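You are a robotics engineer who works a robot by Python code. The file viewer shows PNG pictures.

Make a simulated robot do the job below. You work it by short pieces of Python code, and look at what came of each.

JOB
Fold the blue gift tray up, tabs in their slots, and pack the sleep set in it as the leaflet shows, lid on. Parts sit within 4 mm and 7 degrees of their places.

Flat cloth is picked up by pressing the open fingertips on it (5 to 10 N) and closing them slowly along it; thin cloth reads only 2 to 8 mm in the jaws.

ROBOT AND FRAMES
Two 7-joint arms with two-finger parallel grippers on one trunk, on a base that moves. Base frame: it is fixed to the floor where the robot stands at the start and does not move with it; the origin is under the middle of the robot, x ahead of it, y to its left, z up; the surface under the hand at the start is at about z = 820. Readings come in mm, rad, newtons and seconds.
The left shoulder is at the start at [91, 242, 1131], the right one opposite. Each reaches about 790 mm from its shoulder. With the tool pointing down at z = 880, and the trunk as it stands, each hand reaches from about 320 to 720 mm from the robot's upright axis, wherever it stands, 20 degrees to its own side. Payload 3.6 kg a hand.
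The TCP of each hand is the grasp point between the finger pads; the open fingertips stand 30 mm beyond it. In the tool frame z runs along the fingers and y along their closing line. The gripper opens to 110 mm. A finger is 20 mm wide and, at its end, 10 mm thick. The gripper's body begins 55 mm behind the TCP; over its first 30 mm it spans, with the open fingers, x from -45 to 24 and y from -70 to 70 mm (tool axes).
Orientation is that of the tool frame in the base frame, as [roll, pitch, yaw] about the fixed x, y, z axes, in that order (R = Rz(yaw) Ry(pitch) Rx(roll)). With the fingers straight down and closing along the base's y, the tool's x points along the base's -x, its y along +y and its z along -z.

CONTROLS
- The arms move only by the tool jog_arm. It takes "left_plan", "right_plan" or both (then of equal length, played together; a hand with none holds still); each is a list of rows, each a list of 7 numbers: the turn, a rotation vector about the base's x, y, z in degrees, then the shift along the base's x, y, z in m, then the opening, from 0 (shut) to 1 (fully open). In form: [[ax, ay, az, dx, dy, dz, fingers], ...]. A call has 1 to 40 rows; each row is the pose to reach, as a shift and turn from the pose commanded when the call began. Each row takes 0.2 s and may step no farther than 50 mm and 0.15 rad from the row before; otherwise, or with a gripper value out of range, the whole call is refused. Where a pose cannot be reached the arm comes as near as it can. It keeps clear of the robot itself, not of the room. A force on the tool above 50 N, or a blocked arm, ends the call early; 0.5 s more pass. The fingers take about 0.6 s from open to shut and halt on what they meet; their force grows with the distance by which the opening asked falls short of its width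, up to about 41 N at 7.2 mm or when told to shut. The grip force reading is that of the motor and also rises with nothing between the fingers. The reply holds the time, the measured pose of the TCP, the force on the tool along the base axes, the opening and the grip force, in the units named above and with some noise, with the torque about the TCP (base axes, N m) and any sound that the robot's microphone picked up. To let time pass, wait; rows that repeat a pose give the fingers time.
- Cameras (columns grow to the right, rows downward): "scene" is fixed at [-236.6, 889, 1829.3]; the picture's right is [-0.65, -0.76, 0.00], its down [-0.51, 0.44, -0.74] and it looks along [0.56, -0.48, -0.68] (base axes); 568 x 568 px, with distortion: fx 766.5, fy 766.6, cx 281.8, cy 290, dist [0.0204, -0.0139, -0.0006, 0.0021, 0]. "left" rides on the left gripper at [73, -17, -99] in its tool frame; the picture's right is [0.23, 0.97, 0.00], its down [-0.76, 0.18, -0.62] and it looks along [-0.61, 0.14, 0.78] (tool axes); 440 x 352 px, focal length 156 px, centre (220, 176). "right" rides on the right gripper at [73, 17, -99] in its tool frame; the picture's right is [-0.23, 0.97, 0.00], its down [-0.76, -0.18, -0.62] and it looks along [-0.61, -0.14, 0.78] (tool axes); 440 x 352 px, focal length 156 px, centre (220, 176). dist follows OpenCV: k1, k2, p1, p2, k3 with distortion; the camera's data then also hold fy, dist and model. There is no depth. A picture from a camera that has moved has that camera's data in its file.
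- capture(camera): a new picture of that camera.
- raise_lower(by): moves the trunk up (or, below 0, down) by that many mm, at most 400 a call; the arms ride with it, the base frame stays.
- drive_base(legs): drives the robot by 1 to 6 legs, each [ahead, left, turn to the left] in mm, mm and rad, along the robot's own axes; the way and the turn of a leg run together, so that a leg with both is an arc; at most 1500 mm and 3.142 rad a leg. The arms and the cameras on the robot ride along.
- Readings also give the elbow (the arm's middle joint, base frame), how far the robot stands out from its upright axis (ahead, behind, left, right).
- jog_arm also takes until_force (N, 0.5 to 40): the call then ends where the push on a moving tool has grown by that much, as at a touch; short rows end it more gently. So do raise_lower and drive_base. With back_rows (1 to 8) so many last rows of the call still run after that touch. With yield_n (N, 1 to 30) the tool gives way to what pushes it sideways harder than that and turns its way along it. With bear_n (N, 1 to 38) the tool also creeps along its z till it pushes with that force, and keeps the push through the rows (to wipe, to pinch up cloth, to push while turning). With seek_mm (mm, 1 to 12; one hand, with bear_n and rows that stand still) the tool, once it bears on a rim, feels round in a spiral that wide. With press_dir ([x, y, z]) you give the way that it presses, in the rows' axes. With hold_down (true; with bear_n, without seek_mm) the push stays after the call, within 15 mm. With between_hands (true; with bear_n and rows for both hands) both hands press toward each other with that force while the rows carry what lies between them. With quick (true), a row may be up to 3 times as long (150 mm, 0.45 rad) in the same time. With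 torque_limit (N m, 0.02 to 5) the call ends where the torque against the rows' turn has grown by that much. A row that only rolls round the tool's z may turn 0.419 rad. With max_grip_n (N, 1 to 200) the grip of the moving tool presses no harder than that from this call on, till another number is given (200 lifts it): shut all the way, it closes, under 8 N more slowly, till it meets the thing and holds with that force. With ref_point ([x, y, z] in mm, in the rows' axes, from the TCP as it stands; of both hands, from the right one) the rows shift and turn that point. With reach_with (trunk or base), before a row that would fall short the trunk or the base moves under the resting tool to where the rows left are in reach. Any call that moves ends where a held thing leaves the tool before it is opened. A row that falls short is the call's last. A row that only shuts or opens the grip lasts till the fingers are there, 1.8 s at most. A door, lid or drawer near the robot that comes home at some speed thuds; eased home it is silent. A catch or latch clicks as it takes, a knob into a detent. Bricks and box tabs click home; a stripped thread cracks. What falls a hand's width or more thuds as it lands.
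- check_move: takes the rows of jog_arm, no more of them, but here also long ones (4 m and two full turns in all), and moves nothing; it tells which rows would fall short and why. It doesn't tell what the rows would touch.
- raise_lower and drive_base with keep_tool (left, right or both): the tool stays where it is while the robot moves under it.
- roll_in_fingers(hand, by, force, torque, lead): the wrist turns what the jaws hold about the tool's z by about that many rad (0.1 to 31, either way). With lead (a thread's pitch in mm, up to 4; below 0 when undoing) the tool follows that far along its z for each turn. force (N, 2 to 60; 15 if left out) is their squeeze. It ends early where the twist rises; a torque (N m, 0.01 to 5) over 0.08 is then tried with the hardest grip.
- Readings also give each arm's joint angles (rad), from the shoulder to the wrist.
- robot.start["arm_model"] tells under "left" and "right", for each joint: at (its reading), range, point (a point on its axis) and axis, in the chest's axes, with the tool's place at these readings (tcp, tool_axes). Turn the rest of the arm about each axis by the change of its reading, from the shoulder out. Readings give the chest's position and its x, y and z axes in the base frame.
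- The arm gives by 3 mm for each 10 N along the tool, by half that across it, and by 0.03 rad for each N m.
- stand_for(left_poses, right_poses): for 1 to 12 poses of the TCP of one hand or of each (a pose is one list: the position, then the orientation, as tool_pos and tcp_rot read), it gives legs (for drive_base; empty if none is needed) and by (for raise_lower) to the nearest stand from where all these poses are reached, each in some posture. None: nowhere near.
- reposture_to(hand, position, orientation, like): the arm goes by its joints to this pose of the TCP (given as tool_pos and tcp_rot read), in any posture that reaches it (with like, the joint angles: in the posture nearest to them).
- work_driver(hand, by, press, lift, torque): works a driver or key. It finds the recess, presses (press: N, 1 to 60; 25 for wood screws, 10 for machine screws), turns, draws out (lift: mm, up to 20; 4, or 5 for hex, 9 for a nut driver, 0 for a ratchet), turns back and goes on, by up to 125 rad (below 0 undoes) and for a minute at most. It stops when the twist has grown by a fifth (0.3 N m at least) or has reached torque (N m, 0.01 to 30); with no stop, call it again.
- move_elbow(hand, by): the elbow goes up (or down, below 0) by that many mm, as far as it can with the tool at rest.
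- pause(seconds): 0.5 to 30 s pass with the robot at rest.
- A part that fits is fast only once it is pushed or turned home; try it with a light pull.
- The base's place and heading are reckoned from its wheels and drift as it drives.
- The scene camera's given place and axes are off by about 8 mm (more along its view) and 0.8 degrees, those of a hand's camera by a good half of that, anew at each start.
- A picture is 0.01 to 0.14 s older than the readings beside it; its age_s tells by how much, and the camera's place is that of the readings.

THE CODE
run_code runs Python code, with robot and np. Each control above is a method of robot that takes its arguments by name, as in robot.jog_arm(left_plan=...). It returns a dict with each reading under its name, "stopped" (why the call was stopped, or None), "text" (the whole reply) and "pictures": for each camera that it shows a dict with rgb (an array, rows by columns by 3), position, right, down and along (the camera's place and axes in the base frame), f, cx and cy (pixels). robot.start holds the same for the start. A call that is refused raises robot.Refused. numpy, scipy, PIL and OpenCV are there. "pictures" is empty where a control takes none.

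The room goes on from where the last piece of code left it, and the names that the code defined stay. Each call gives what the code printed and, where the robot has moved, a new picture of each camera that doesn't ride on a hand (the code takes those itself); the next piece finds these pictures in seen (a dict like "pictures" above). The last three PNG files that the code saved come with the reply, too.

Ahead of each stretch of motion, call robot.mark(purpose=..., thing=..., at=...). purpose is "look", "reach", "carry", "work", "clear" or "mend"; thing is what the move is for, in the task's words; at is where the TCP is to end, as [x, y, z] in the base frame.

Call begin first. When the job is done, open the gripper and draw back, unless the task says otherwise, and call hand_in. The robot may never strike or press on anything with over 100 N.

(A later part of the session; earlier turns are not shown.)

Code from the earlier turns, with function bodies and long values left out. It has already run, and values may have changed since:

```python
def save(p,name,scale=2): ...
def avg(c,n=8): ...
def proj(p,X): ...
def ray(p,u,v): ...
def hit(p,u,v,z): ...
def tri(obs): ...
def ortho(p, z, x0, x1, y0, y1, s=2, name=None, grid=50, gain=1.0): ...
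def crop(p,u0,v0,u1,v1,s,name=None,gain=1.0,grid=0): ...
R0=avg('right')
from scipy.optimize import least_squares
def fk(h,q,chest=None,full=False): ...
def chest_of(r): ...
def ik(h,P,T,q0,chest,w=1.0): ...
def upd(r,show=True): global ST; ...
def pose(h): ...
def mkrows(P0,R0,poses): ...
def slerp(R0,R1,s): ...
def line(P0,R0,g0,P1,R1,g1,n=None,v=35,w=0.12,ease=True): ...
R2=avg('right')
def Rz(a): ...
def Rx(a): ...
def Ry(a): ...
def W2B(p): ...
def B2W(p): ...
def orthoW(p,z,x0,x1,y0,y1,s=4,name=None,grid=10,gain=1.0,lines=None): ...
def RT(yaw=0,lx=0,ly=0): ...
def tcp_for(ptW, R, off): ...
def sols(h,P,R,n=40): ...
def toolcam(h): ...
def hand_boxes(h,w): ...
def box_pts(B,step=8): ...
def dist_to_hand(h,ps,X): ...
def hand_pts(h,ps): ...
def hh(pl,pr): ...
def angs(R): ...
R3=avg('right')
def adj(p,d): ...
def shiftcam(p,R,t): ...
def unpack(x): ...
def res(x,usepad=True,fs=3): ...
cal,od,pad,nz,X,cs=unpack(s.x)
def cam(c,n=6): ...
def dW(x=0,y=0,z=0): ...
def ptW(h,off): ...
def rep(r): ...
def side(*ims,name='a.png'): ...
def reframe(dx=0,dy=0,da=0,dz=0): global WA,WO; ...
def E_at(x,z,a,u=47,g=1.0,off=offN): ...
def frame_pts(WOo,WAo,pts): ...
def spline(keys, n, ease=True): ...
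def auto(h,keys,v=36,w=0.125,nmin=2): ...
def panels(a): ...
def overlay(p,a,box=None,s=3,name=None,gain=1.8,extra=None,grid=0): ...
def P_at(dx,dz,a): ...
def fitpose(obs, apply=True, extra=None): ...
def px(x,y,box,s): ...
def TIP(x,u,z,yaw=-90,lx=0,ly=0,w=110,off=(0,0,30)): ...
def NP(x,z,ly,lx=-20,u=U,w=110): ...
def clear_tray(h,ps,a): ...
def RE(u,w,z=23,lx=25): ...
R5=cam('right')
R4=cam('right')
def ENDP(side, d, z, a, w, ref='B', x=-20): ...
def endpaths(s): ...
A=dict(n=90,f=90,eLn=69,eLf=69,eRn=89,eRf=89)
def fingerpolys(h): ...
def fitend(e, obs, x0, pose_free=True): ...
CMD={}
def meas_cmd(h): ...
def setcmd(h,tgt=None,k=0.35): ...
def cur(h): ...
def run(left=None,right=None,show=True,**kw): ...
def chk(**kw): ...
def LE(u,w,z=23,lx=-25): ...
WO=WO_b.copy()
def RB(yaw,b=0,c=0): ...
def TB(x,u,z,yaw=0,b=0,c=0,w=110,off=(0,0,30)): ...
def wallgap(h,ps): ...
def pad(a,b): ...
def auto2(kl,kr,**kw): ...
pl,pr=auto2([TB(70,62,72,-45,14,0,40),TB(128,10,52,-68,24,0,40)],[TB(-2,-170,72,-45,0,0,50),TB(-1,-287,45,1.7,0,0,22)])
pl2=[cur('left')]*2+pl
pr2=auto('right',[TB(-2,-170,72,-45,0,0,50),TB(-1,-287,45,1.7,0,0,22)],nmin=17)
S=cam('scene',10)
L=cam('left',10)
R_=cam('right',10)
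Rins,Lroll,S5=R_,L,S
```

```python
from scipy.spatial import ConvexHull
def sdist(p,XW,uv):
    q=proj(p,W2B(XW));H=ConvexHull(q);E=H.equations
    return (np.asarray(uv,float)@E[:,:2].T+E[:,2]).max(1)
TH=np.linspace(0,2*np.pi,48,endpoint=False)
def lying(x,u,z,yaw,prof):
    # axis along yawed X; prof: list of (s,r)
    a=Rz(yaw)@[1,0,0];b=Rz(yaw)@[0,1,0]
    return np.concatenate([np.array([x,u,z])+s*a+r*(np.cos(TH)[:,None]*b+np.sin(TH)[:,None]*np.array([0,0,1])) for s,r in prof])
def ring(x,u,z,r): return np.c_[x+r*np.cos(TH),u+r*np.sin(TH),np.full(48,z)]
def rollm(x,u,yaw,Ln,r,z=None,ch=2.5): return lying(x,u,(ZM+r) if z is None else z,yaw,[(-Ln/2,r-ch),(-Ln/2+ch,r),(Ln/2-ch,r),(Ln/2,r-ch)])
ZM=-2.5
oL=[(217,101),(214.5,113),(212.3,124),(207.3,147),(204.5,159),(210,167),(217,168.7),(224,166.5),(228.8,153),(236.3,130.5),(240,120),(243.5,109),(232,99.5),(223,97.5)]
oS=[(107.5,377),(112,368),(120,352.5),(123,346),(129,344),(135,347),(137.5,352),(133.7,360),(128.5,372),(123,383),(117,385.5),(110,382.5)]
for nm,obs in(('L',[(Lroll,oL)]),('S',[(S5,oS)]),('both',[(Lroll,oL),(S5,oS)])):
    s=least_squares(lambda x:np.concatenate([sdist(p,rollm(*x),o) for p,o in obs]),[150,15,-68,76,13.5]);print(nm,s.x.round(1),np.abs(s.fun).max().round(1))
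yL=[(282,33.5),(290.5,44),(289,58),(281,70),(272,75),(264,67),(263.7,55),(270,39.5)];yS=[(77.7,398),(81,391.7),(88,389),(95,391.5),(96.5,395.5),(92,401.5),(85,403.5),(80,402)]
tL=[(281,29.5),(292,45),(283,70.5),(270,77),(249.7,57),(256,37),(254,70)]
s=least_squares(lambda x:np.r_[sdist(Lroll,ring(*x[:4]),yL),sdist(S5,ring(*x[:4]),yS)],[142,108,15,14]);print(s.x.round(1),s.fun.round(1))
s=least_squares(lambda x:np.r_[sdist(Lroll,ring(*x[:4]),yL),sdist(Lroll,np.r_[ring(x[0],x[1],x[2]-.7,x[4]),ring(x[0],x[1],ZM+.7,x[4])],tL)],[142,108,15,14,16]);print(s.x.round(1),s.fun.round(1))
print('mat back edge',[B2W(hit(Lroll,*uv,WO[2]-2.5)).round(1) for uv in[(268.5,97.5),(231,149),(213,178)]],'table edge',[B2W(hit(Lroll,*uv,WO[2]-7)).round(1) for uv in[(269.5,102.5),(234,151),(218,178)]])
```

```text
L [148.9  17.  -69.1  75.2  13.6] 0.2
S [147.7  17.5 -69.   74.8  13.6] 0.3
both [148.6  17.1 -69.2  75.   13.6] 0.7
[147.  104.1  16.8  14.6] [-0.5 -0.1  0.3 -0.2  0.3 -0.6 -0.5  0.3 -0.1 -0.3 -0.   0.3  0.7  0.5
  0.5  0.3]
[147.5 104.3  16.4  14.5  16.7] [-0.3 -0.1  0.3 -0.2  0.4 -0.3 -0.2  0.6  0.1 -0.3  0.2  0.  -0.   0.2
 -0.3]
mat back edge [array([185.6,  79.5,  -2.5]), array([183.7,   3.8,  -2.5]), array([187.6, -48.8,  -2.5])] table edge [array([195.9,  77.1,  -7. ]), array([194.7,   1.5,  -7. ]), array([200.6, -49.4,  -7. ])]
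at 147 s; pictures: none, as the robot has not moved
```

```python
def sync(*hs):
    for h in hs: CMD[h]=pose(h)
sync('left','right')
INS=np.array([-23.75,-293.4]);IA=1.55
g=INS+(Rz(IA)@[20.8,8.4,0])[:2]
ROLL=(148.8,17.1,11.1);YEL=(147.3,104.2,16.6)
kl=[TB(*ROLL,-69.1,22,0,38,off=(0,0,48)),TB(*ROLL,-69.1,21,0,36,off=(0,0,26.5))]
kr=[TB(g[0],g[1],18,IA,0,0,18),TB(g[0],g[1],2.8,IA,0,0,16)]
pl,pr=auto2(kl,kr,v=14)
print(len(pl),wallgap('left',pl))
assert min(wallgap('left',pl))>12
robot.mark(purpose='reach',thing='insert and roll',at=pr[-1][0].tolist())
r=run(left=pl,right=pr)
L=cam('left');R_=cam('right')
crop(R_,100,20,360,230,4,'a.png',1.3)
crop(L,130,40,330,230,5,'b.png',1.8)
```

```text
5 [37.0, 31.0, 24.0, 19.0, 16.0]
t 148.6 stopped:  {}
  left tipW [149.6, 17.8, 9.2] ang [-70.3, 7.4, -19.8] F_W [-0.2, 0.2, 0.7] w 36.2 0.0 q [1.49, 0.04, -1.32, 0.91, 1.4, -1.74, 0.15]
  right tipW [-0.9, -285.6, 2.7] ang [1.6, -0.0, 0.2] F_W [0.2, 0.3, -0.1] w 15.9 0.0 q [1.92, 0.76, -2.03, 1.71, -1.92, 1.44, -2.64]
at 149 s; pictures: scene, a.png, b.png
```

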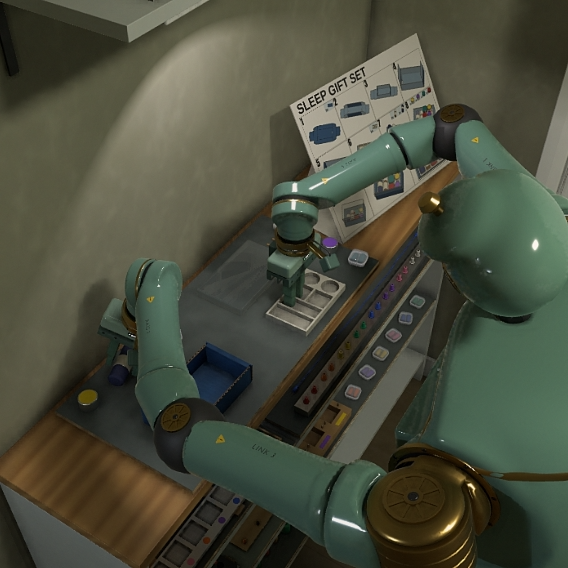

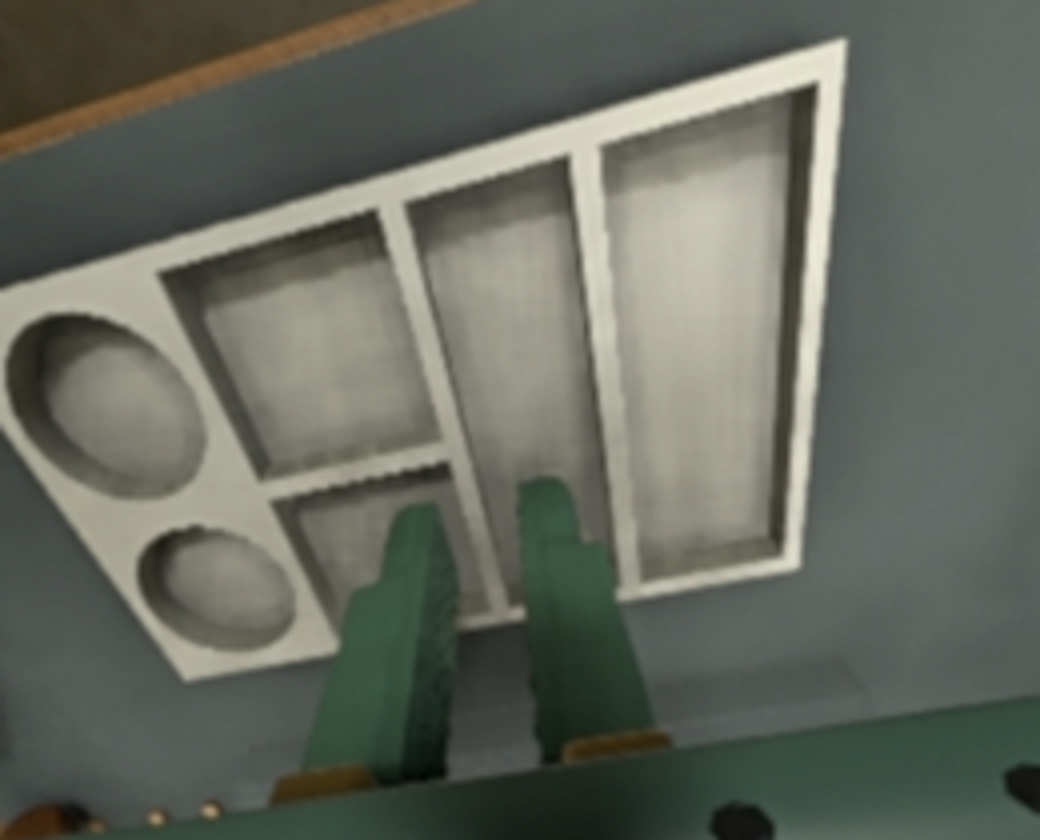

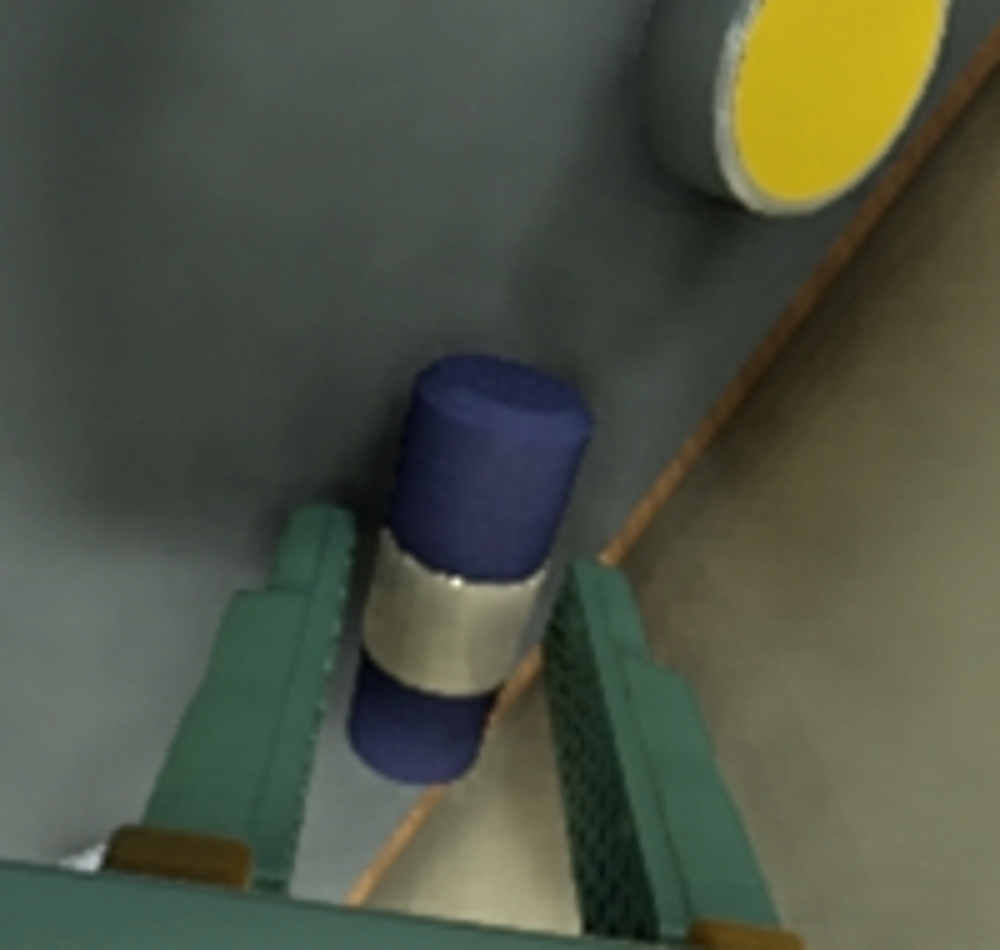

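```python
Rins2=R_
P,R,_=cur('left');P2,R2_,_=cur('right')
r=run(left=[(P+R@[0,0,1.8],R,0.0)]*4,right=[(P2+dW(0,0.6,0),R2_,0.0)]*4,max_grip_n=16)
L=cam('left');R_=cam('right')
Rins3=R_;Pins3=pose('right');Lroll3=L;Proll3=pose('left')
crop(L,130,40,330,230,5,'b.png',1.8,10)
orthoW(R_,9,-85,45,-385,-205,6,'c.png',10,1.1)
```

```text
t 149.9 stopped:  {'left_mean force': [-0.21, -0.27, 0.75], 'right_mean force': [0.23, 0.01, 0.96]}
  left tipW [150.7, 16.6, 7.5] ang [-70.2, 7.0, -19.9] F_W [-0.4, 0.1, -0.8] w 26.6 15.9 q [1.49, 0.04, -1.32, 0.91, 1.4, -1.72, 0.14]
  right tipW [-2.1, -284.3, 3.0] ang [1.6, -0.0, 0.3] F_W [0.7, 0.3, 1.7] w 2.5 40.8 q [1.92, 0.76, -2.03, 1.71, -1.92, 1.44, -2.63]
at 150 s; pictures: scene, b.png, c.png
```

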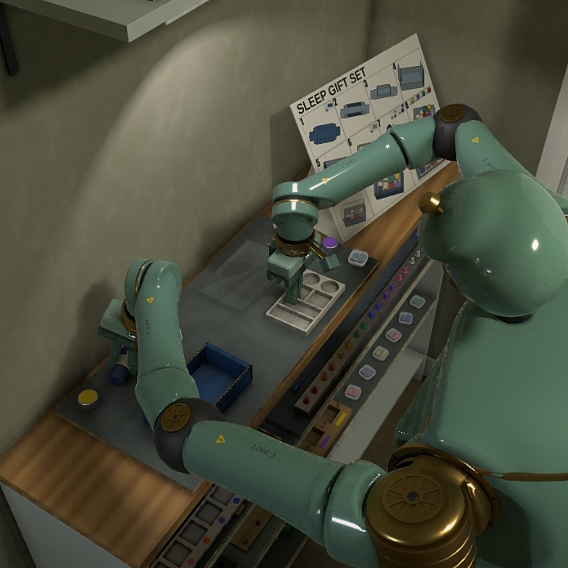

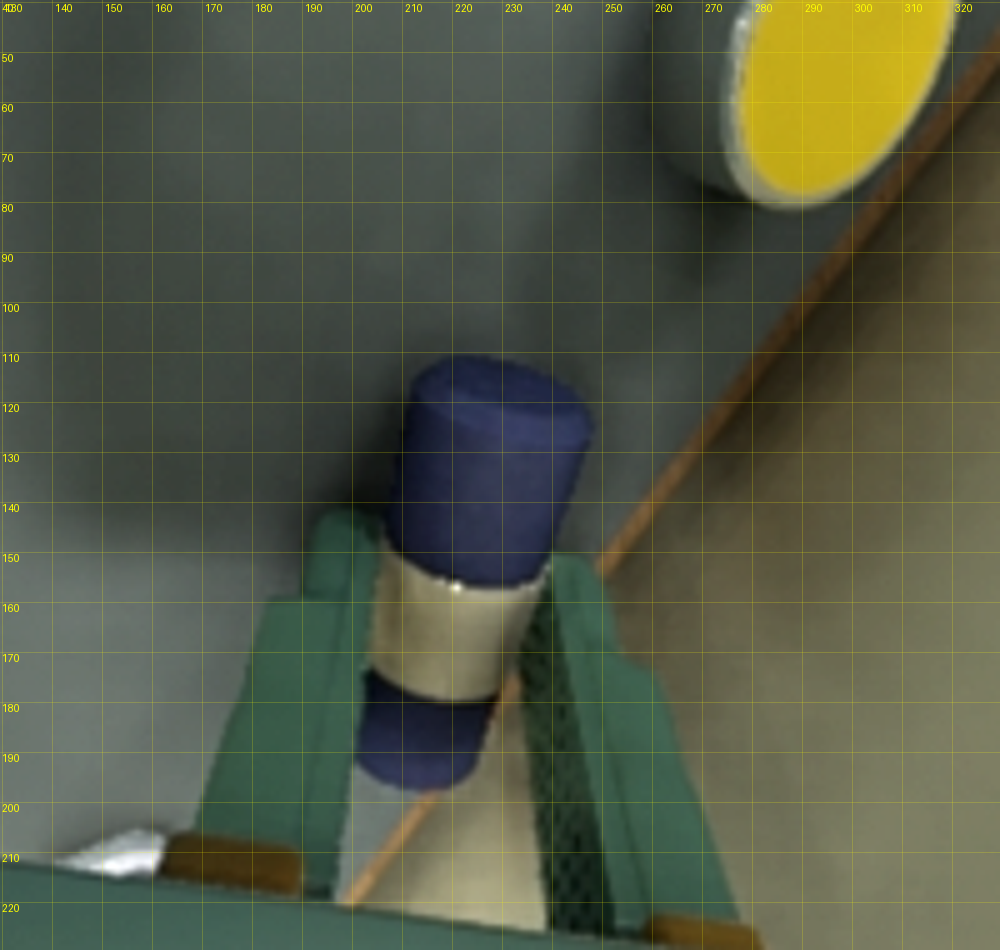

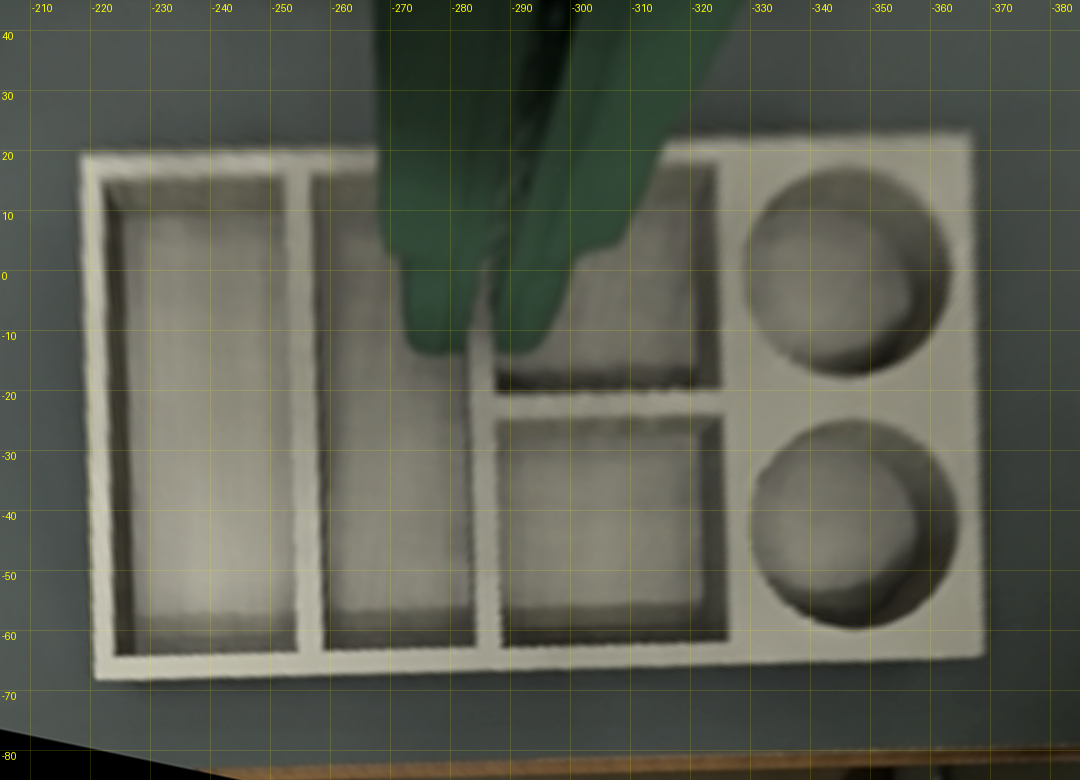

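```python
sync('left','right')
kl=[TB(141,18,36,-68,20,0,0),TB(105,75,64,-45,10,0,0),TB(25,160,66,-8,-3,0,0)]
kr=[TB(-2,-282,26,1.5,0,0,0),TB(4,-225,60,1.2,0,0,0),TB(17,-60,62,0.4,0,0,0),TB(20.7,8.9,54,0.1,0,0,0)]
pl,pr=auto2(kl,kr,v=30)
print(len(pl),[hh(a,b) for a,b in zip(pl,pr)],wallgap('left',pl))
print([B2W(p[0]+p[1]@[0,0,30]).round(0)[1:].tolist() for p in pr])
chk(left=pl,right=pr)
```

```text
16 [151.0, 149.3, 144.0, 131.9, 117.3, 106.1, 94.0, 78.4, 62.0, 47.0, 34.7, 25.7, 19.3, 14.4, 11.5, 9.9] [19.0, 22.0, 25.0, 27.0, 29.0, 31.0, 36.0, 43.0, 52.0, 63.0, 75.0, 88.0, 101.0, 113.0, 125.0, 135.0]
[[-284.0, 13.0], [-282.0, 24.0], [-276.0, 36.0], [-260.0, 48.0], [-238.0, 58.0], [-215.0, 60.0], [-190.0, 61.0], [-161.0, 61.0], [-132.0, 62.0], [-103.0, 62.0], [-77.0, 62.0], [-54.0, 62.0], [-34.0, 61.0], [-17.0, 58.0], [-2.0, 56.0], [9.0, 54.0]]
every row is in reach
at 150 s; pictures: scene
```

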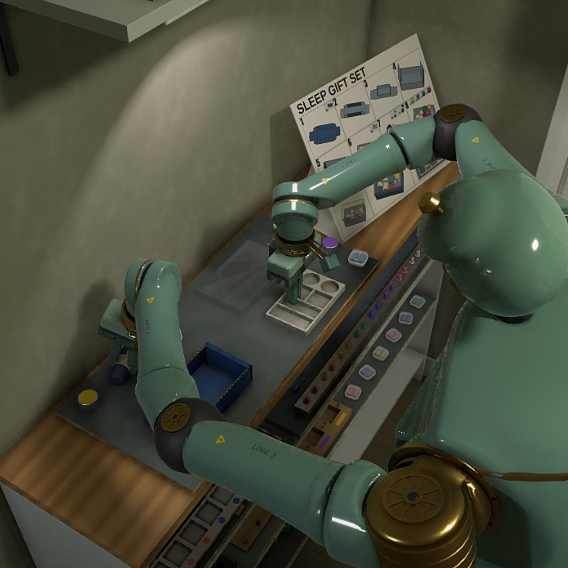

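```python
kl=[TB(141,18,36,-68,20,0,0),TB(105,85,64,-45,9,0,0),TB(20,182,66,-6,-8,0,0)]
pl,pr=auto2(kl,kr,v=30)
c_=[hh(a,b) for a,b in zip(pl,pr)];print(c_);assert min(c_)>25
robot.mark(purpose='carry',thing='insert',at=pr[-1][0].tolist())
r=run(left=pl,right=pr)
S=cam('scene');L=cam('left');R_=cam('right')
crop(R_,60,0,380,240,3.4,'a.png',1.5,20)
crop(L,0,20,330,240,3.3,'b.png',1.8,20)
crop(S,120,300,280,460,6,'c.png',1.6,10)
```

```text
[151.0, 149.3, 144.5, 134.3, 122.5, 114.6, 105.7, 92.4, 78.5, 66.1, 56.3, 49.4, 44.7, 42.2, 41.3, 41.2]
t 153.6 stopped:  {}
  left tipW [19.1, 184.5, 65.8] ang [-6.2, -7.8, 1.0] F_W [-0.2, -0.3, 0.0] w 26.6 15.9 q [1.51, 0.74, -1.22, 1.54, 2.16, -2.03, 1.31]
  right tipW [19.3, 8.2, 53.4] ang [0.1, -0.0, 0.1] F_W [0.6, -0.7, -0.4] w 2.9 17.9 q [1.89, -0.08, -1.88, 1.06, -1.79, 1.62, -2.5]
at 154 s; pictures: scene, a.png, b.png, c.png
```

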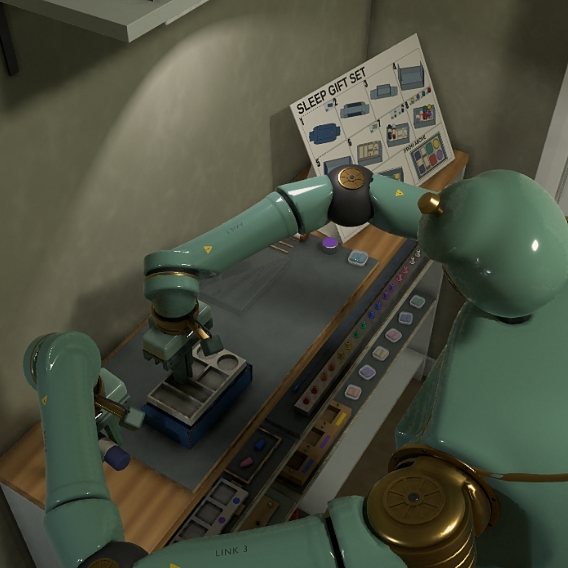

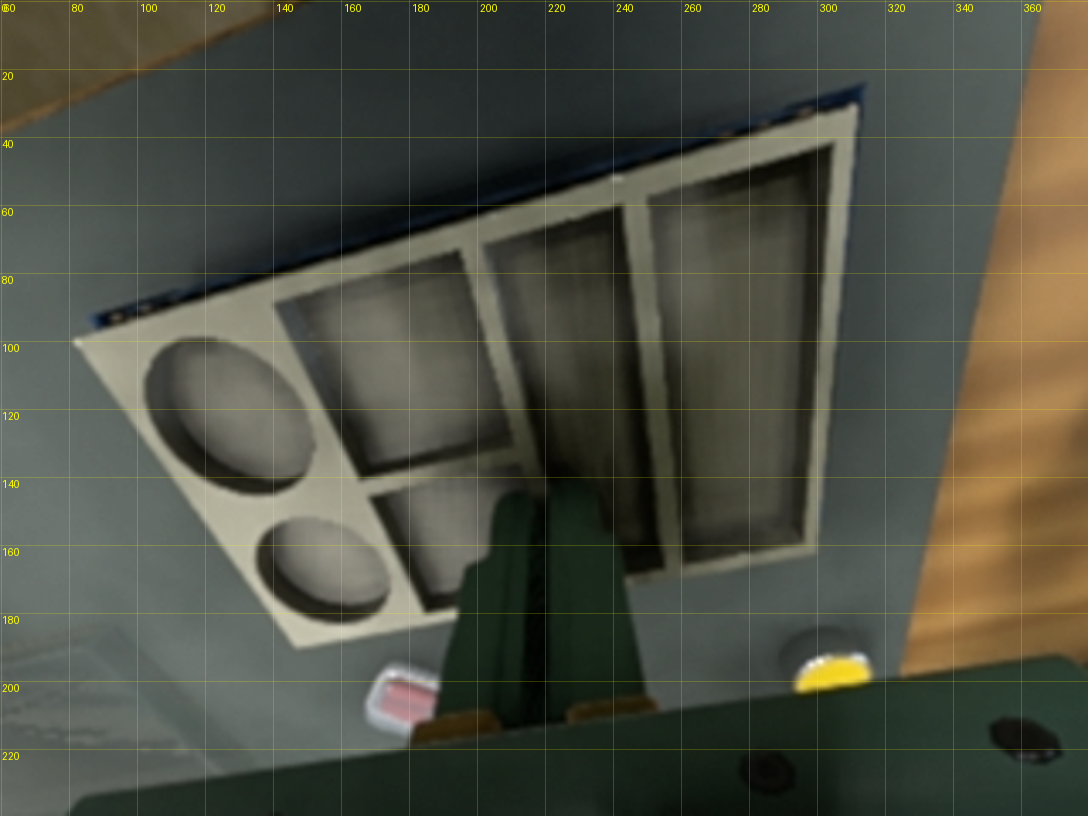

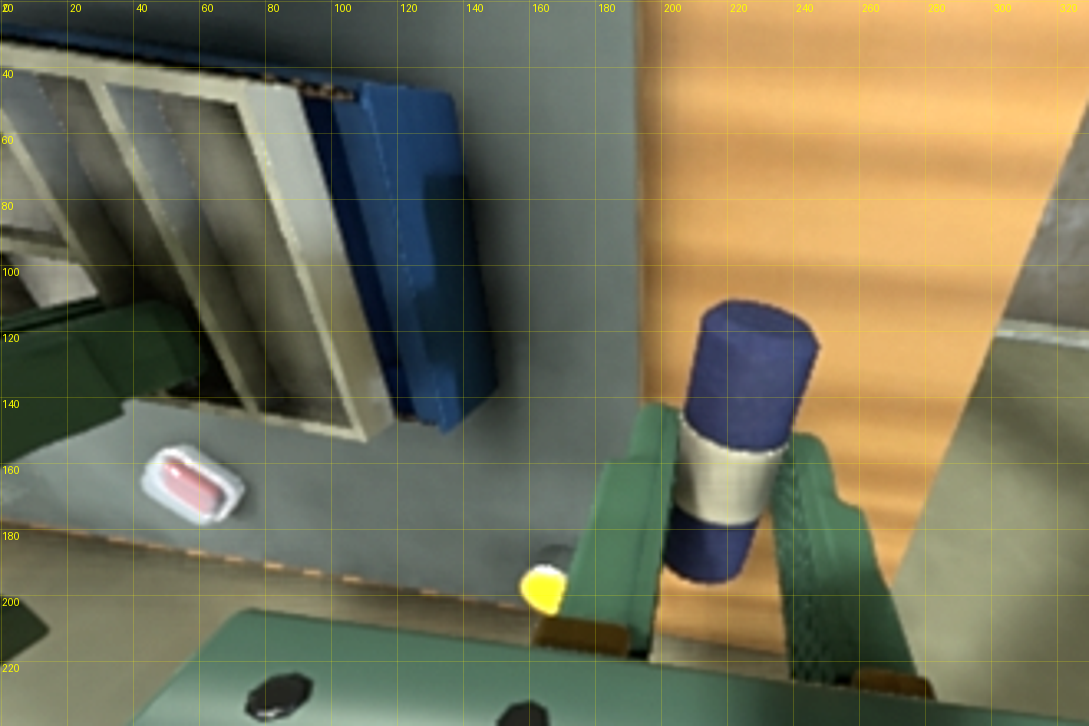

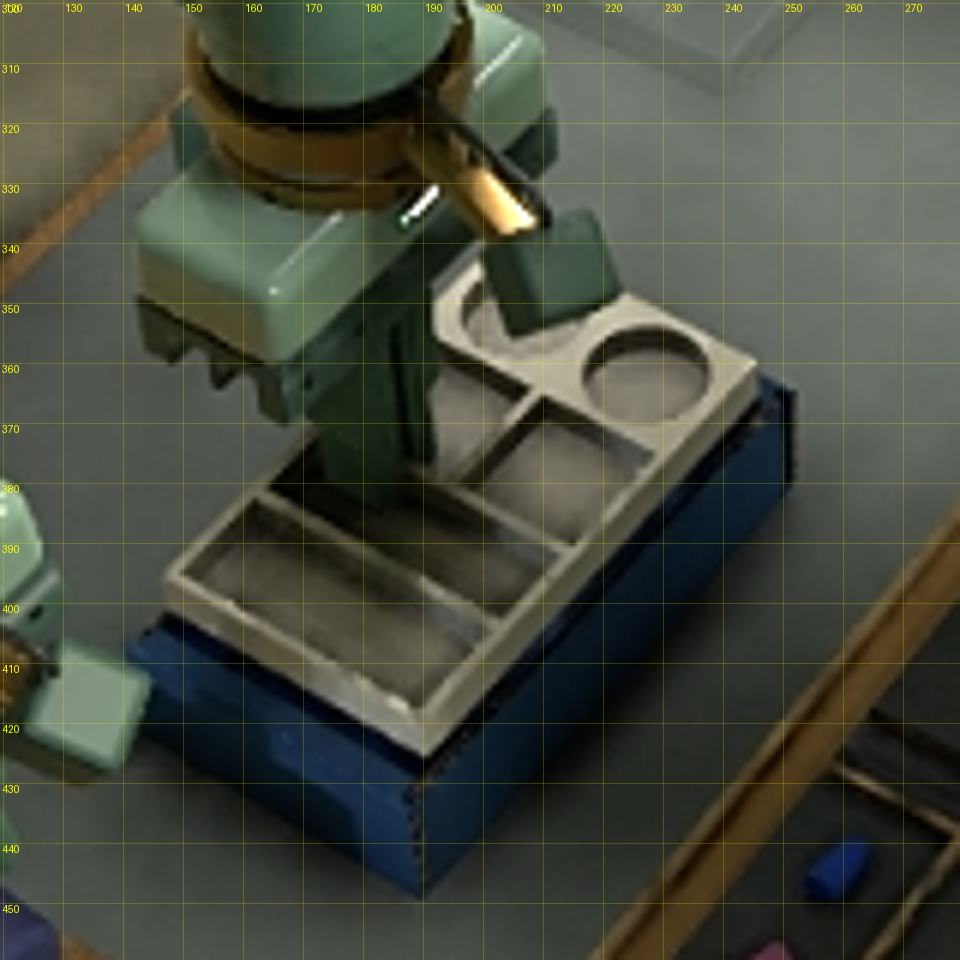

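```python
def rect(x,u,yaw,z,hx,hu): return np.array([[x,u,z]])+np.array([[-hx,hu,0],[-hx,-hu,0],[hx,-hu,0],[hx,hu,0]])@Rz(yaw).T  # FL,FR,BR,BL
def fitrect(p,obs,z,hx,hu,x0=(0,0,0)):
    s=least_squares(lambda x:np.concatenate([proj(p,W2B(rect(*x,z,hx,hu)[[i]]))[0]-uv for i,uv in obs.items()]),x0);return s.x.round(2),np.abs(s.fun).max().round(1)
for zi in(59.5,60.5):
    print('R ins',fitrect(R_,{0:(312,30),1:(81.5,99.8),2:(147,190.3),3:(299.3,162.2)},zi,43.5,73.7))
print('R tray',fitrect(R_,{0:(314,24.3),1:(85.5,92.5)},39.5,47.5,84.5),[B2W(hit(R_,*uv,WO[2]+39.5)).round(1) for uv in[(314,24.3),(85.5,92.5)]])
print('L ins',[B2W(hit(L,*uv,WO[2]+z)).round(1) for uv,z in[((72,47),60),((110.5,153),60),((89,45.5),48),((118.5,147.5),48)]])
print('L tray',[B2W(hit(L,*uv,WO[2]+z)).round(1) for uv,z in[((109,44.5),39.5),((134.5,151),39.5),((101,51),40),((125,147.5),40),((136,48),-2),((149.5,137),-2)]])
print('S ins',fitrect(S,{0:(190,418.5),1:(245.5,359.7),3:(146.7,395)},60,43.5,73.7),'S tray',fitrect(S,{0:(189,430.5),1:(252,365),3:(140.5,408.5)},39.5,47.5,84.5))
ex=[rect(0,0,0,39.5,47.5,84.5),rect(0,0,0,39.5,44.8,75.3),rect(-1.4,-.7,0,60,43.5,73.7),rect(-1.4,-.7,0,48,43.5,73.7)]
overlay(L,None,(40,20,170,170),6.5,'b.png',2.2,extra=ex,grid=10)
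overlay(R_,None,(60,10,330,130),4.2,'a.png',2.2,extra=ex)
overlay(S,None,(130,340,260,460),8,'c.png',2,extra=ex)
```

```text
R ins (array([-2.68,  0.58,  0.08]), np.float64(0.4))
R ins (array([-2.63,  0.53,  0.11]), np.float64(1.3))
R tray (array([-1.03, -0.08, -0.21]), np.float64(1.3)) [array([-48.4,  84. ,  39.5]), array([-49.1, -83. ,  39.5])]
L ins [array([-44.9,  69.3,  60. ]), array([40.4, 70.5, 60. ]), array([-46.7,  72.6,  48. ]), array([40. , 71.2, 48. ])]
L tray [array([-48.9,  83. ,  39.5]), array([46.6, 82.9, 39.5]), array([-44.,  75.,  40.]), array([43.7, 72.5, 40. ]), array([-48.4,  81. ,  -2. ]), array([47.3, 79.8, -2. ])]
S ins (array([-1.9 , -0.79, -0.01]), np.float64(1.1)) S tray (array([-1.27, -0.75,  0.48]), np.float64(3.2))
at 154 s; pictures: b.png, a.png, c.png
```

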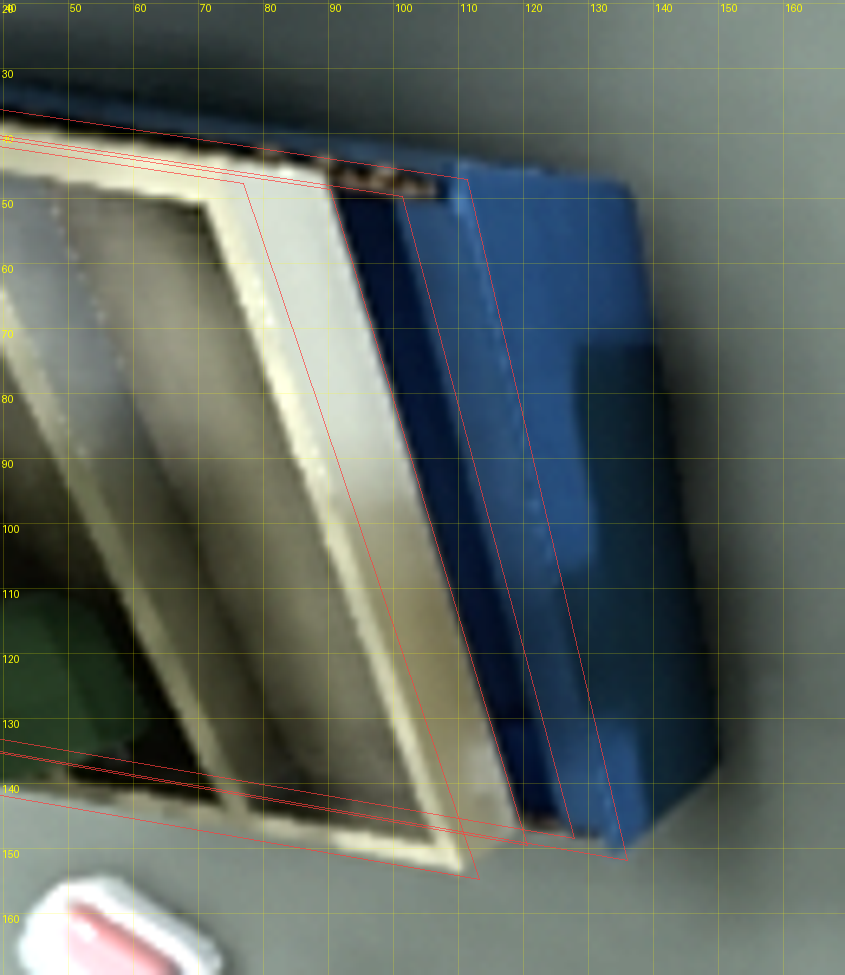

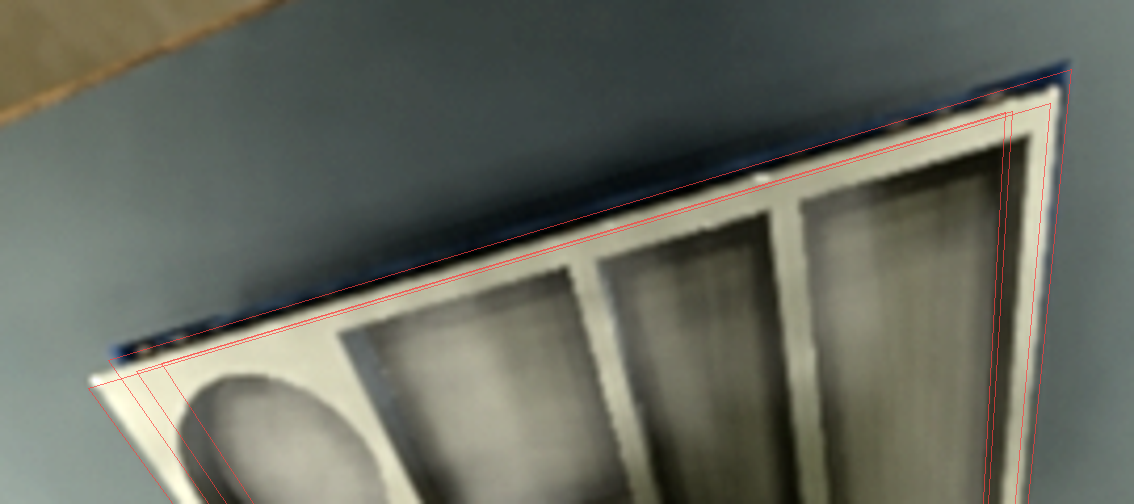

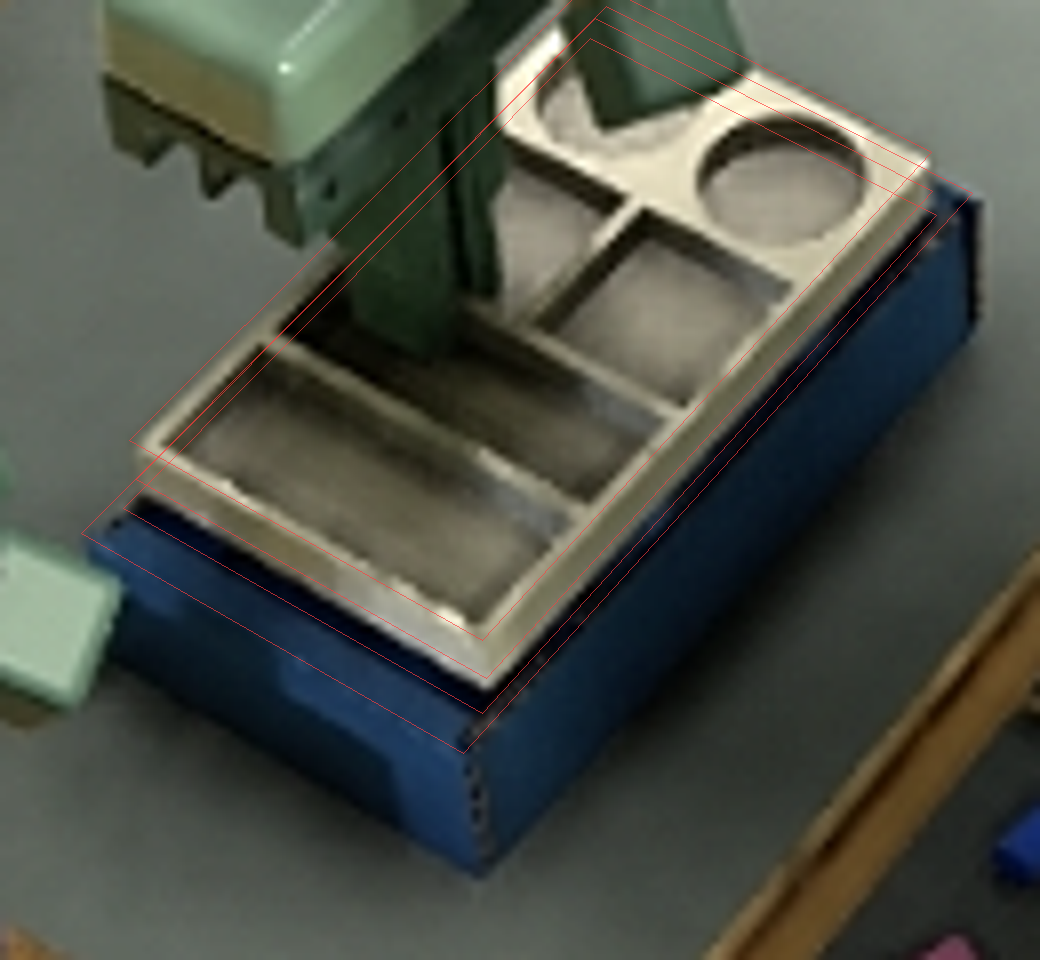

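```python
sync('right');P,R,_=cur('right');Rn=Rz(-0.2)@R
ps=[(P+dW(1.4,-0.1,z),Rn,0.0) for z in(-2,-7,-12,-20,-30,-40,-46,-51)]
robot.mark(purpose='carry',thing='insert',at=ps[-1][0].tolist())
r=run(right=ps,until_force=4)
S=cam('scene');L=cam('left');R_=cam('right')
crop(R_,40,0,380,240,3.2,'a.png',1.8,20)
crop(S,120,300,280,460,6,'c.png',1.6,10)
```

```text
t 156.4 stopped: stopped in row 8 (right hand): the force on the tool changed by as much as was asked; the  {}
  left tipW [19.1, 184.5, 66.0] ang [-6.3, -7.8, 1.0] F_W [0.0, 0.4, -0.5] w 26.6 15.2 q [1.51, 0.74, -1.22, 1.54, 2.16, -2.03, 1.3]
  right tipW [22.4, 8.2, 6.4] ang [0.1, 0.1, 0.1] F_W [0.5, 0.6, 0.5] w 2.9 18.0 q [1.8, -0.1, -1.91, 1.01, -1.82, 1.55, -2.48]
at 156 s; pictures: scene, a.png, c.png
```

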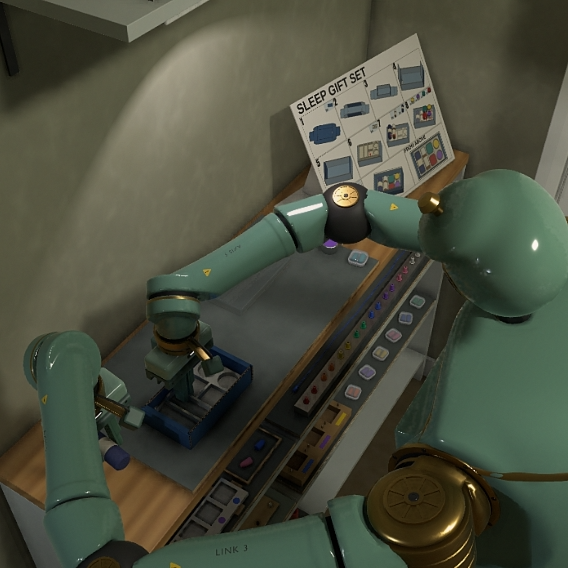

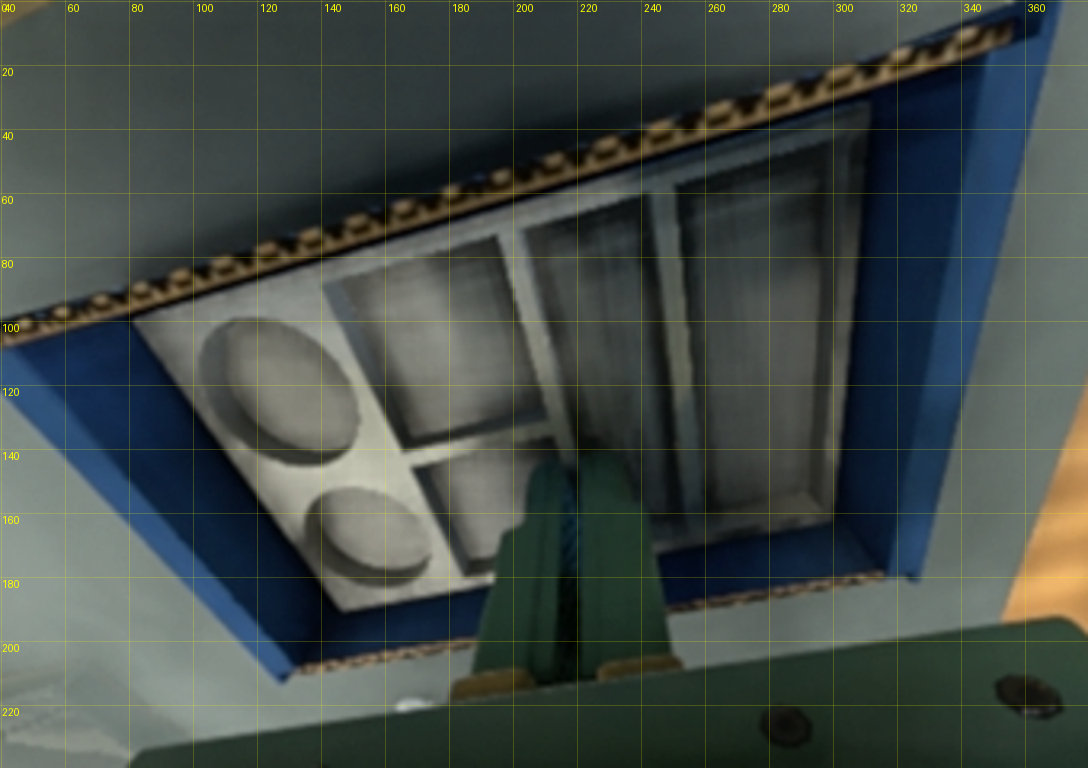

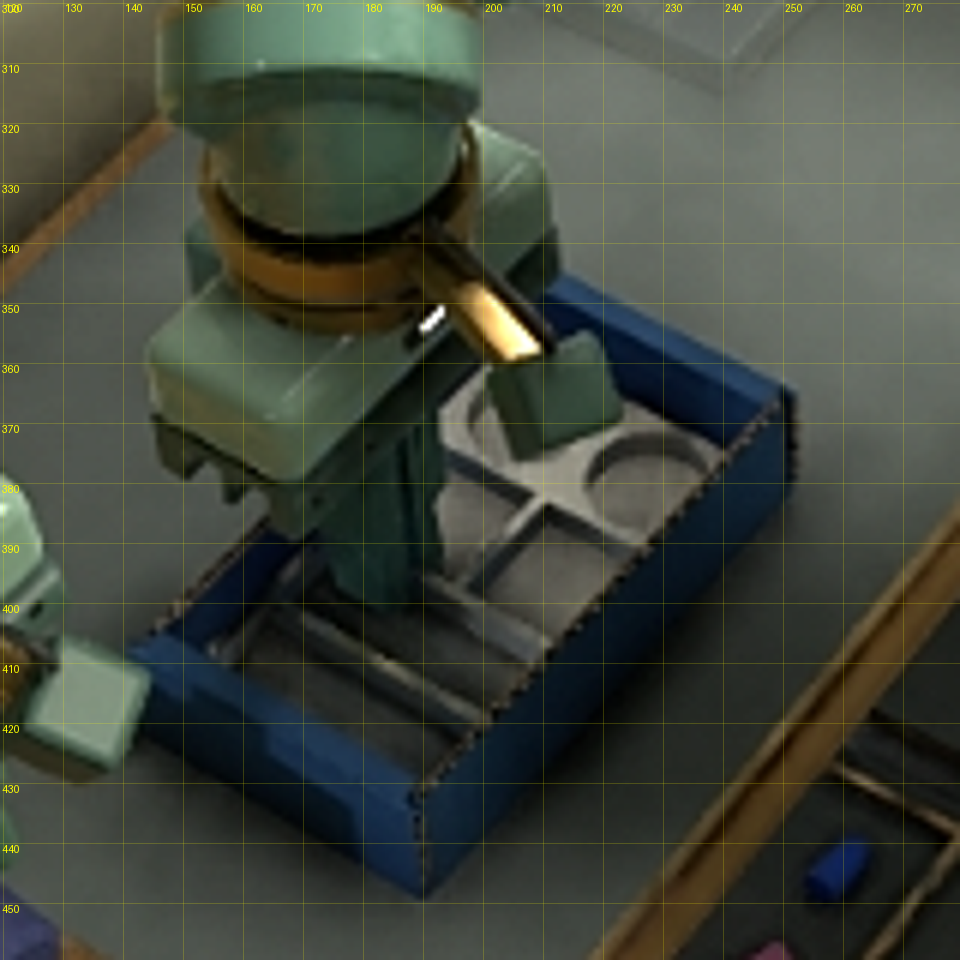

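```python
Rins4=R_;Pins4=pose('right');S6=cam('scene',12);Lw=cam('left',10)
crop(S6,250,20,480,290,4.3,'a.png',1.5,20)
R2a=adj(R2,cal['right']);print(B2W(R2a['position']).round(0),B2W(adj(R0,cal['right'])['position']).round(0),[B2W(x['position']).round(0) for x in(R3,R4,R5)])
crop(R2a,0,0,440,352,2.6,'b.png',1.3,20)
crop(Lw,185,100,260,205,10,'c.png',1.5,10)
```

```text
[-196. -146.  259.] [-168. -426.  337.] [array([ 13., -69., 188.]), array([ 14., -29., 172.]), array([ 14.,  40., 157.])]
at 156 s; pictures: a.png, b.png, c.png
```

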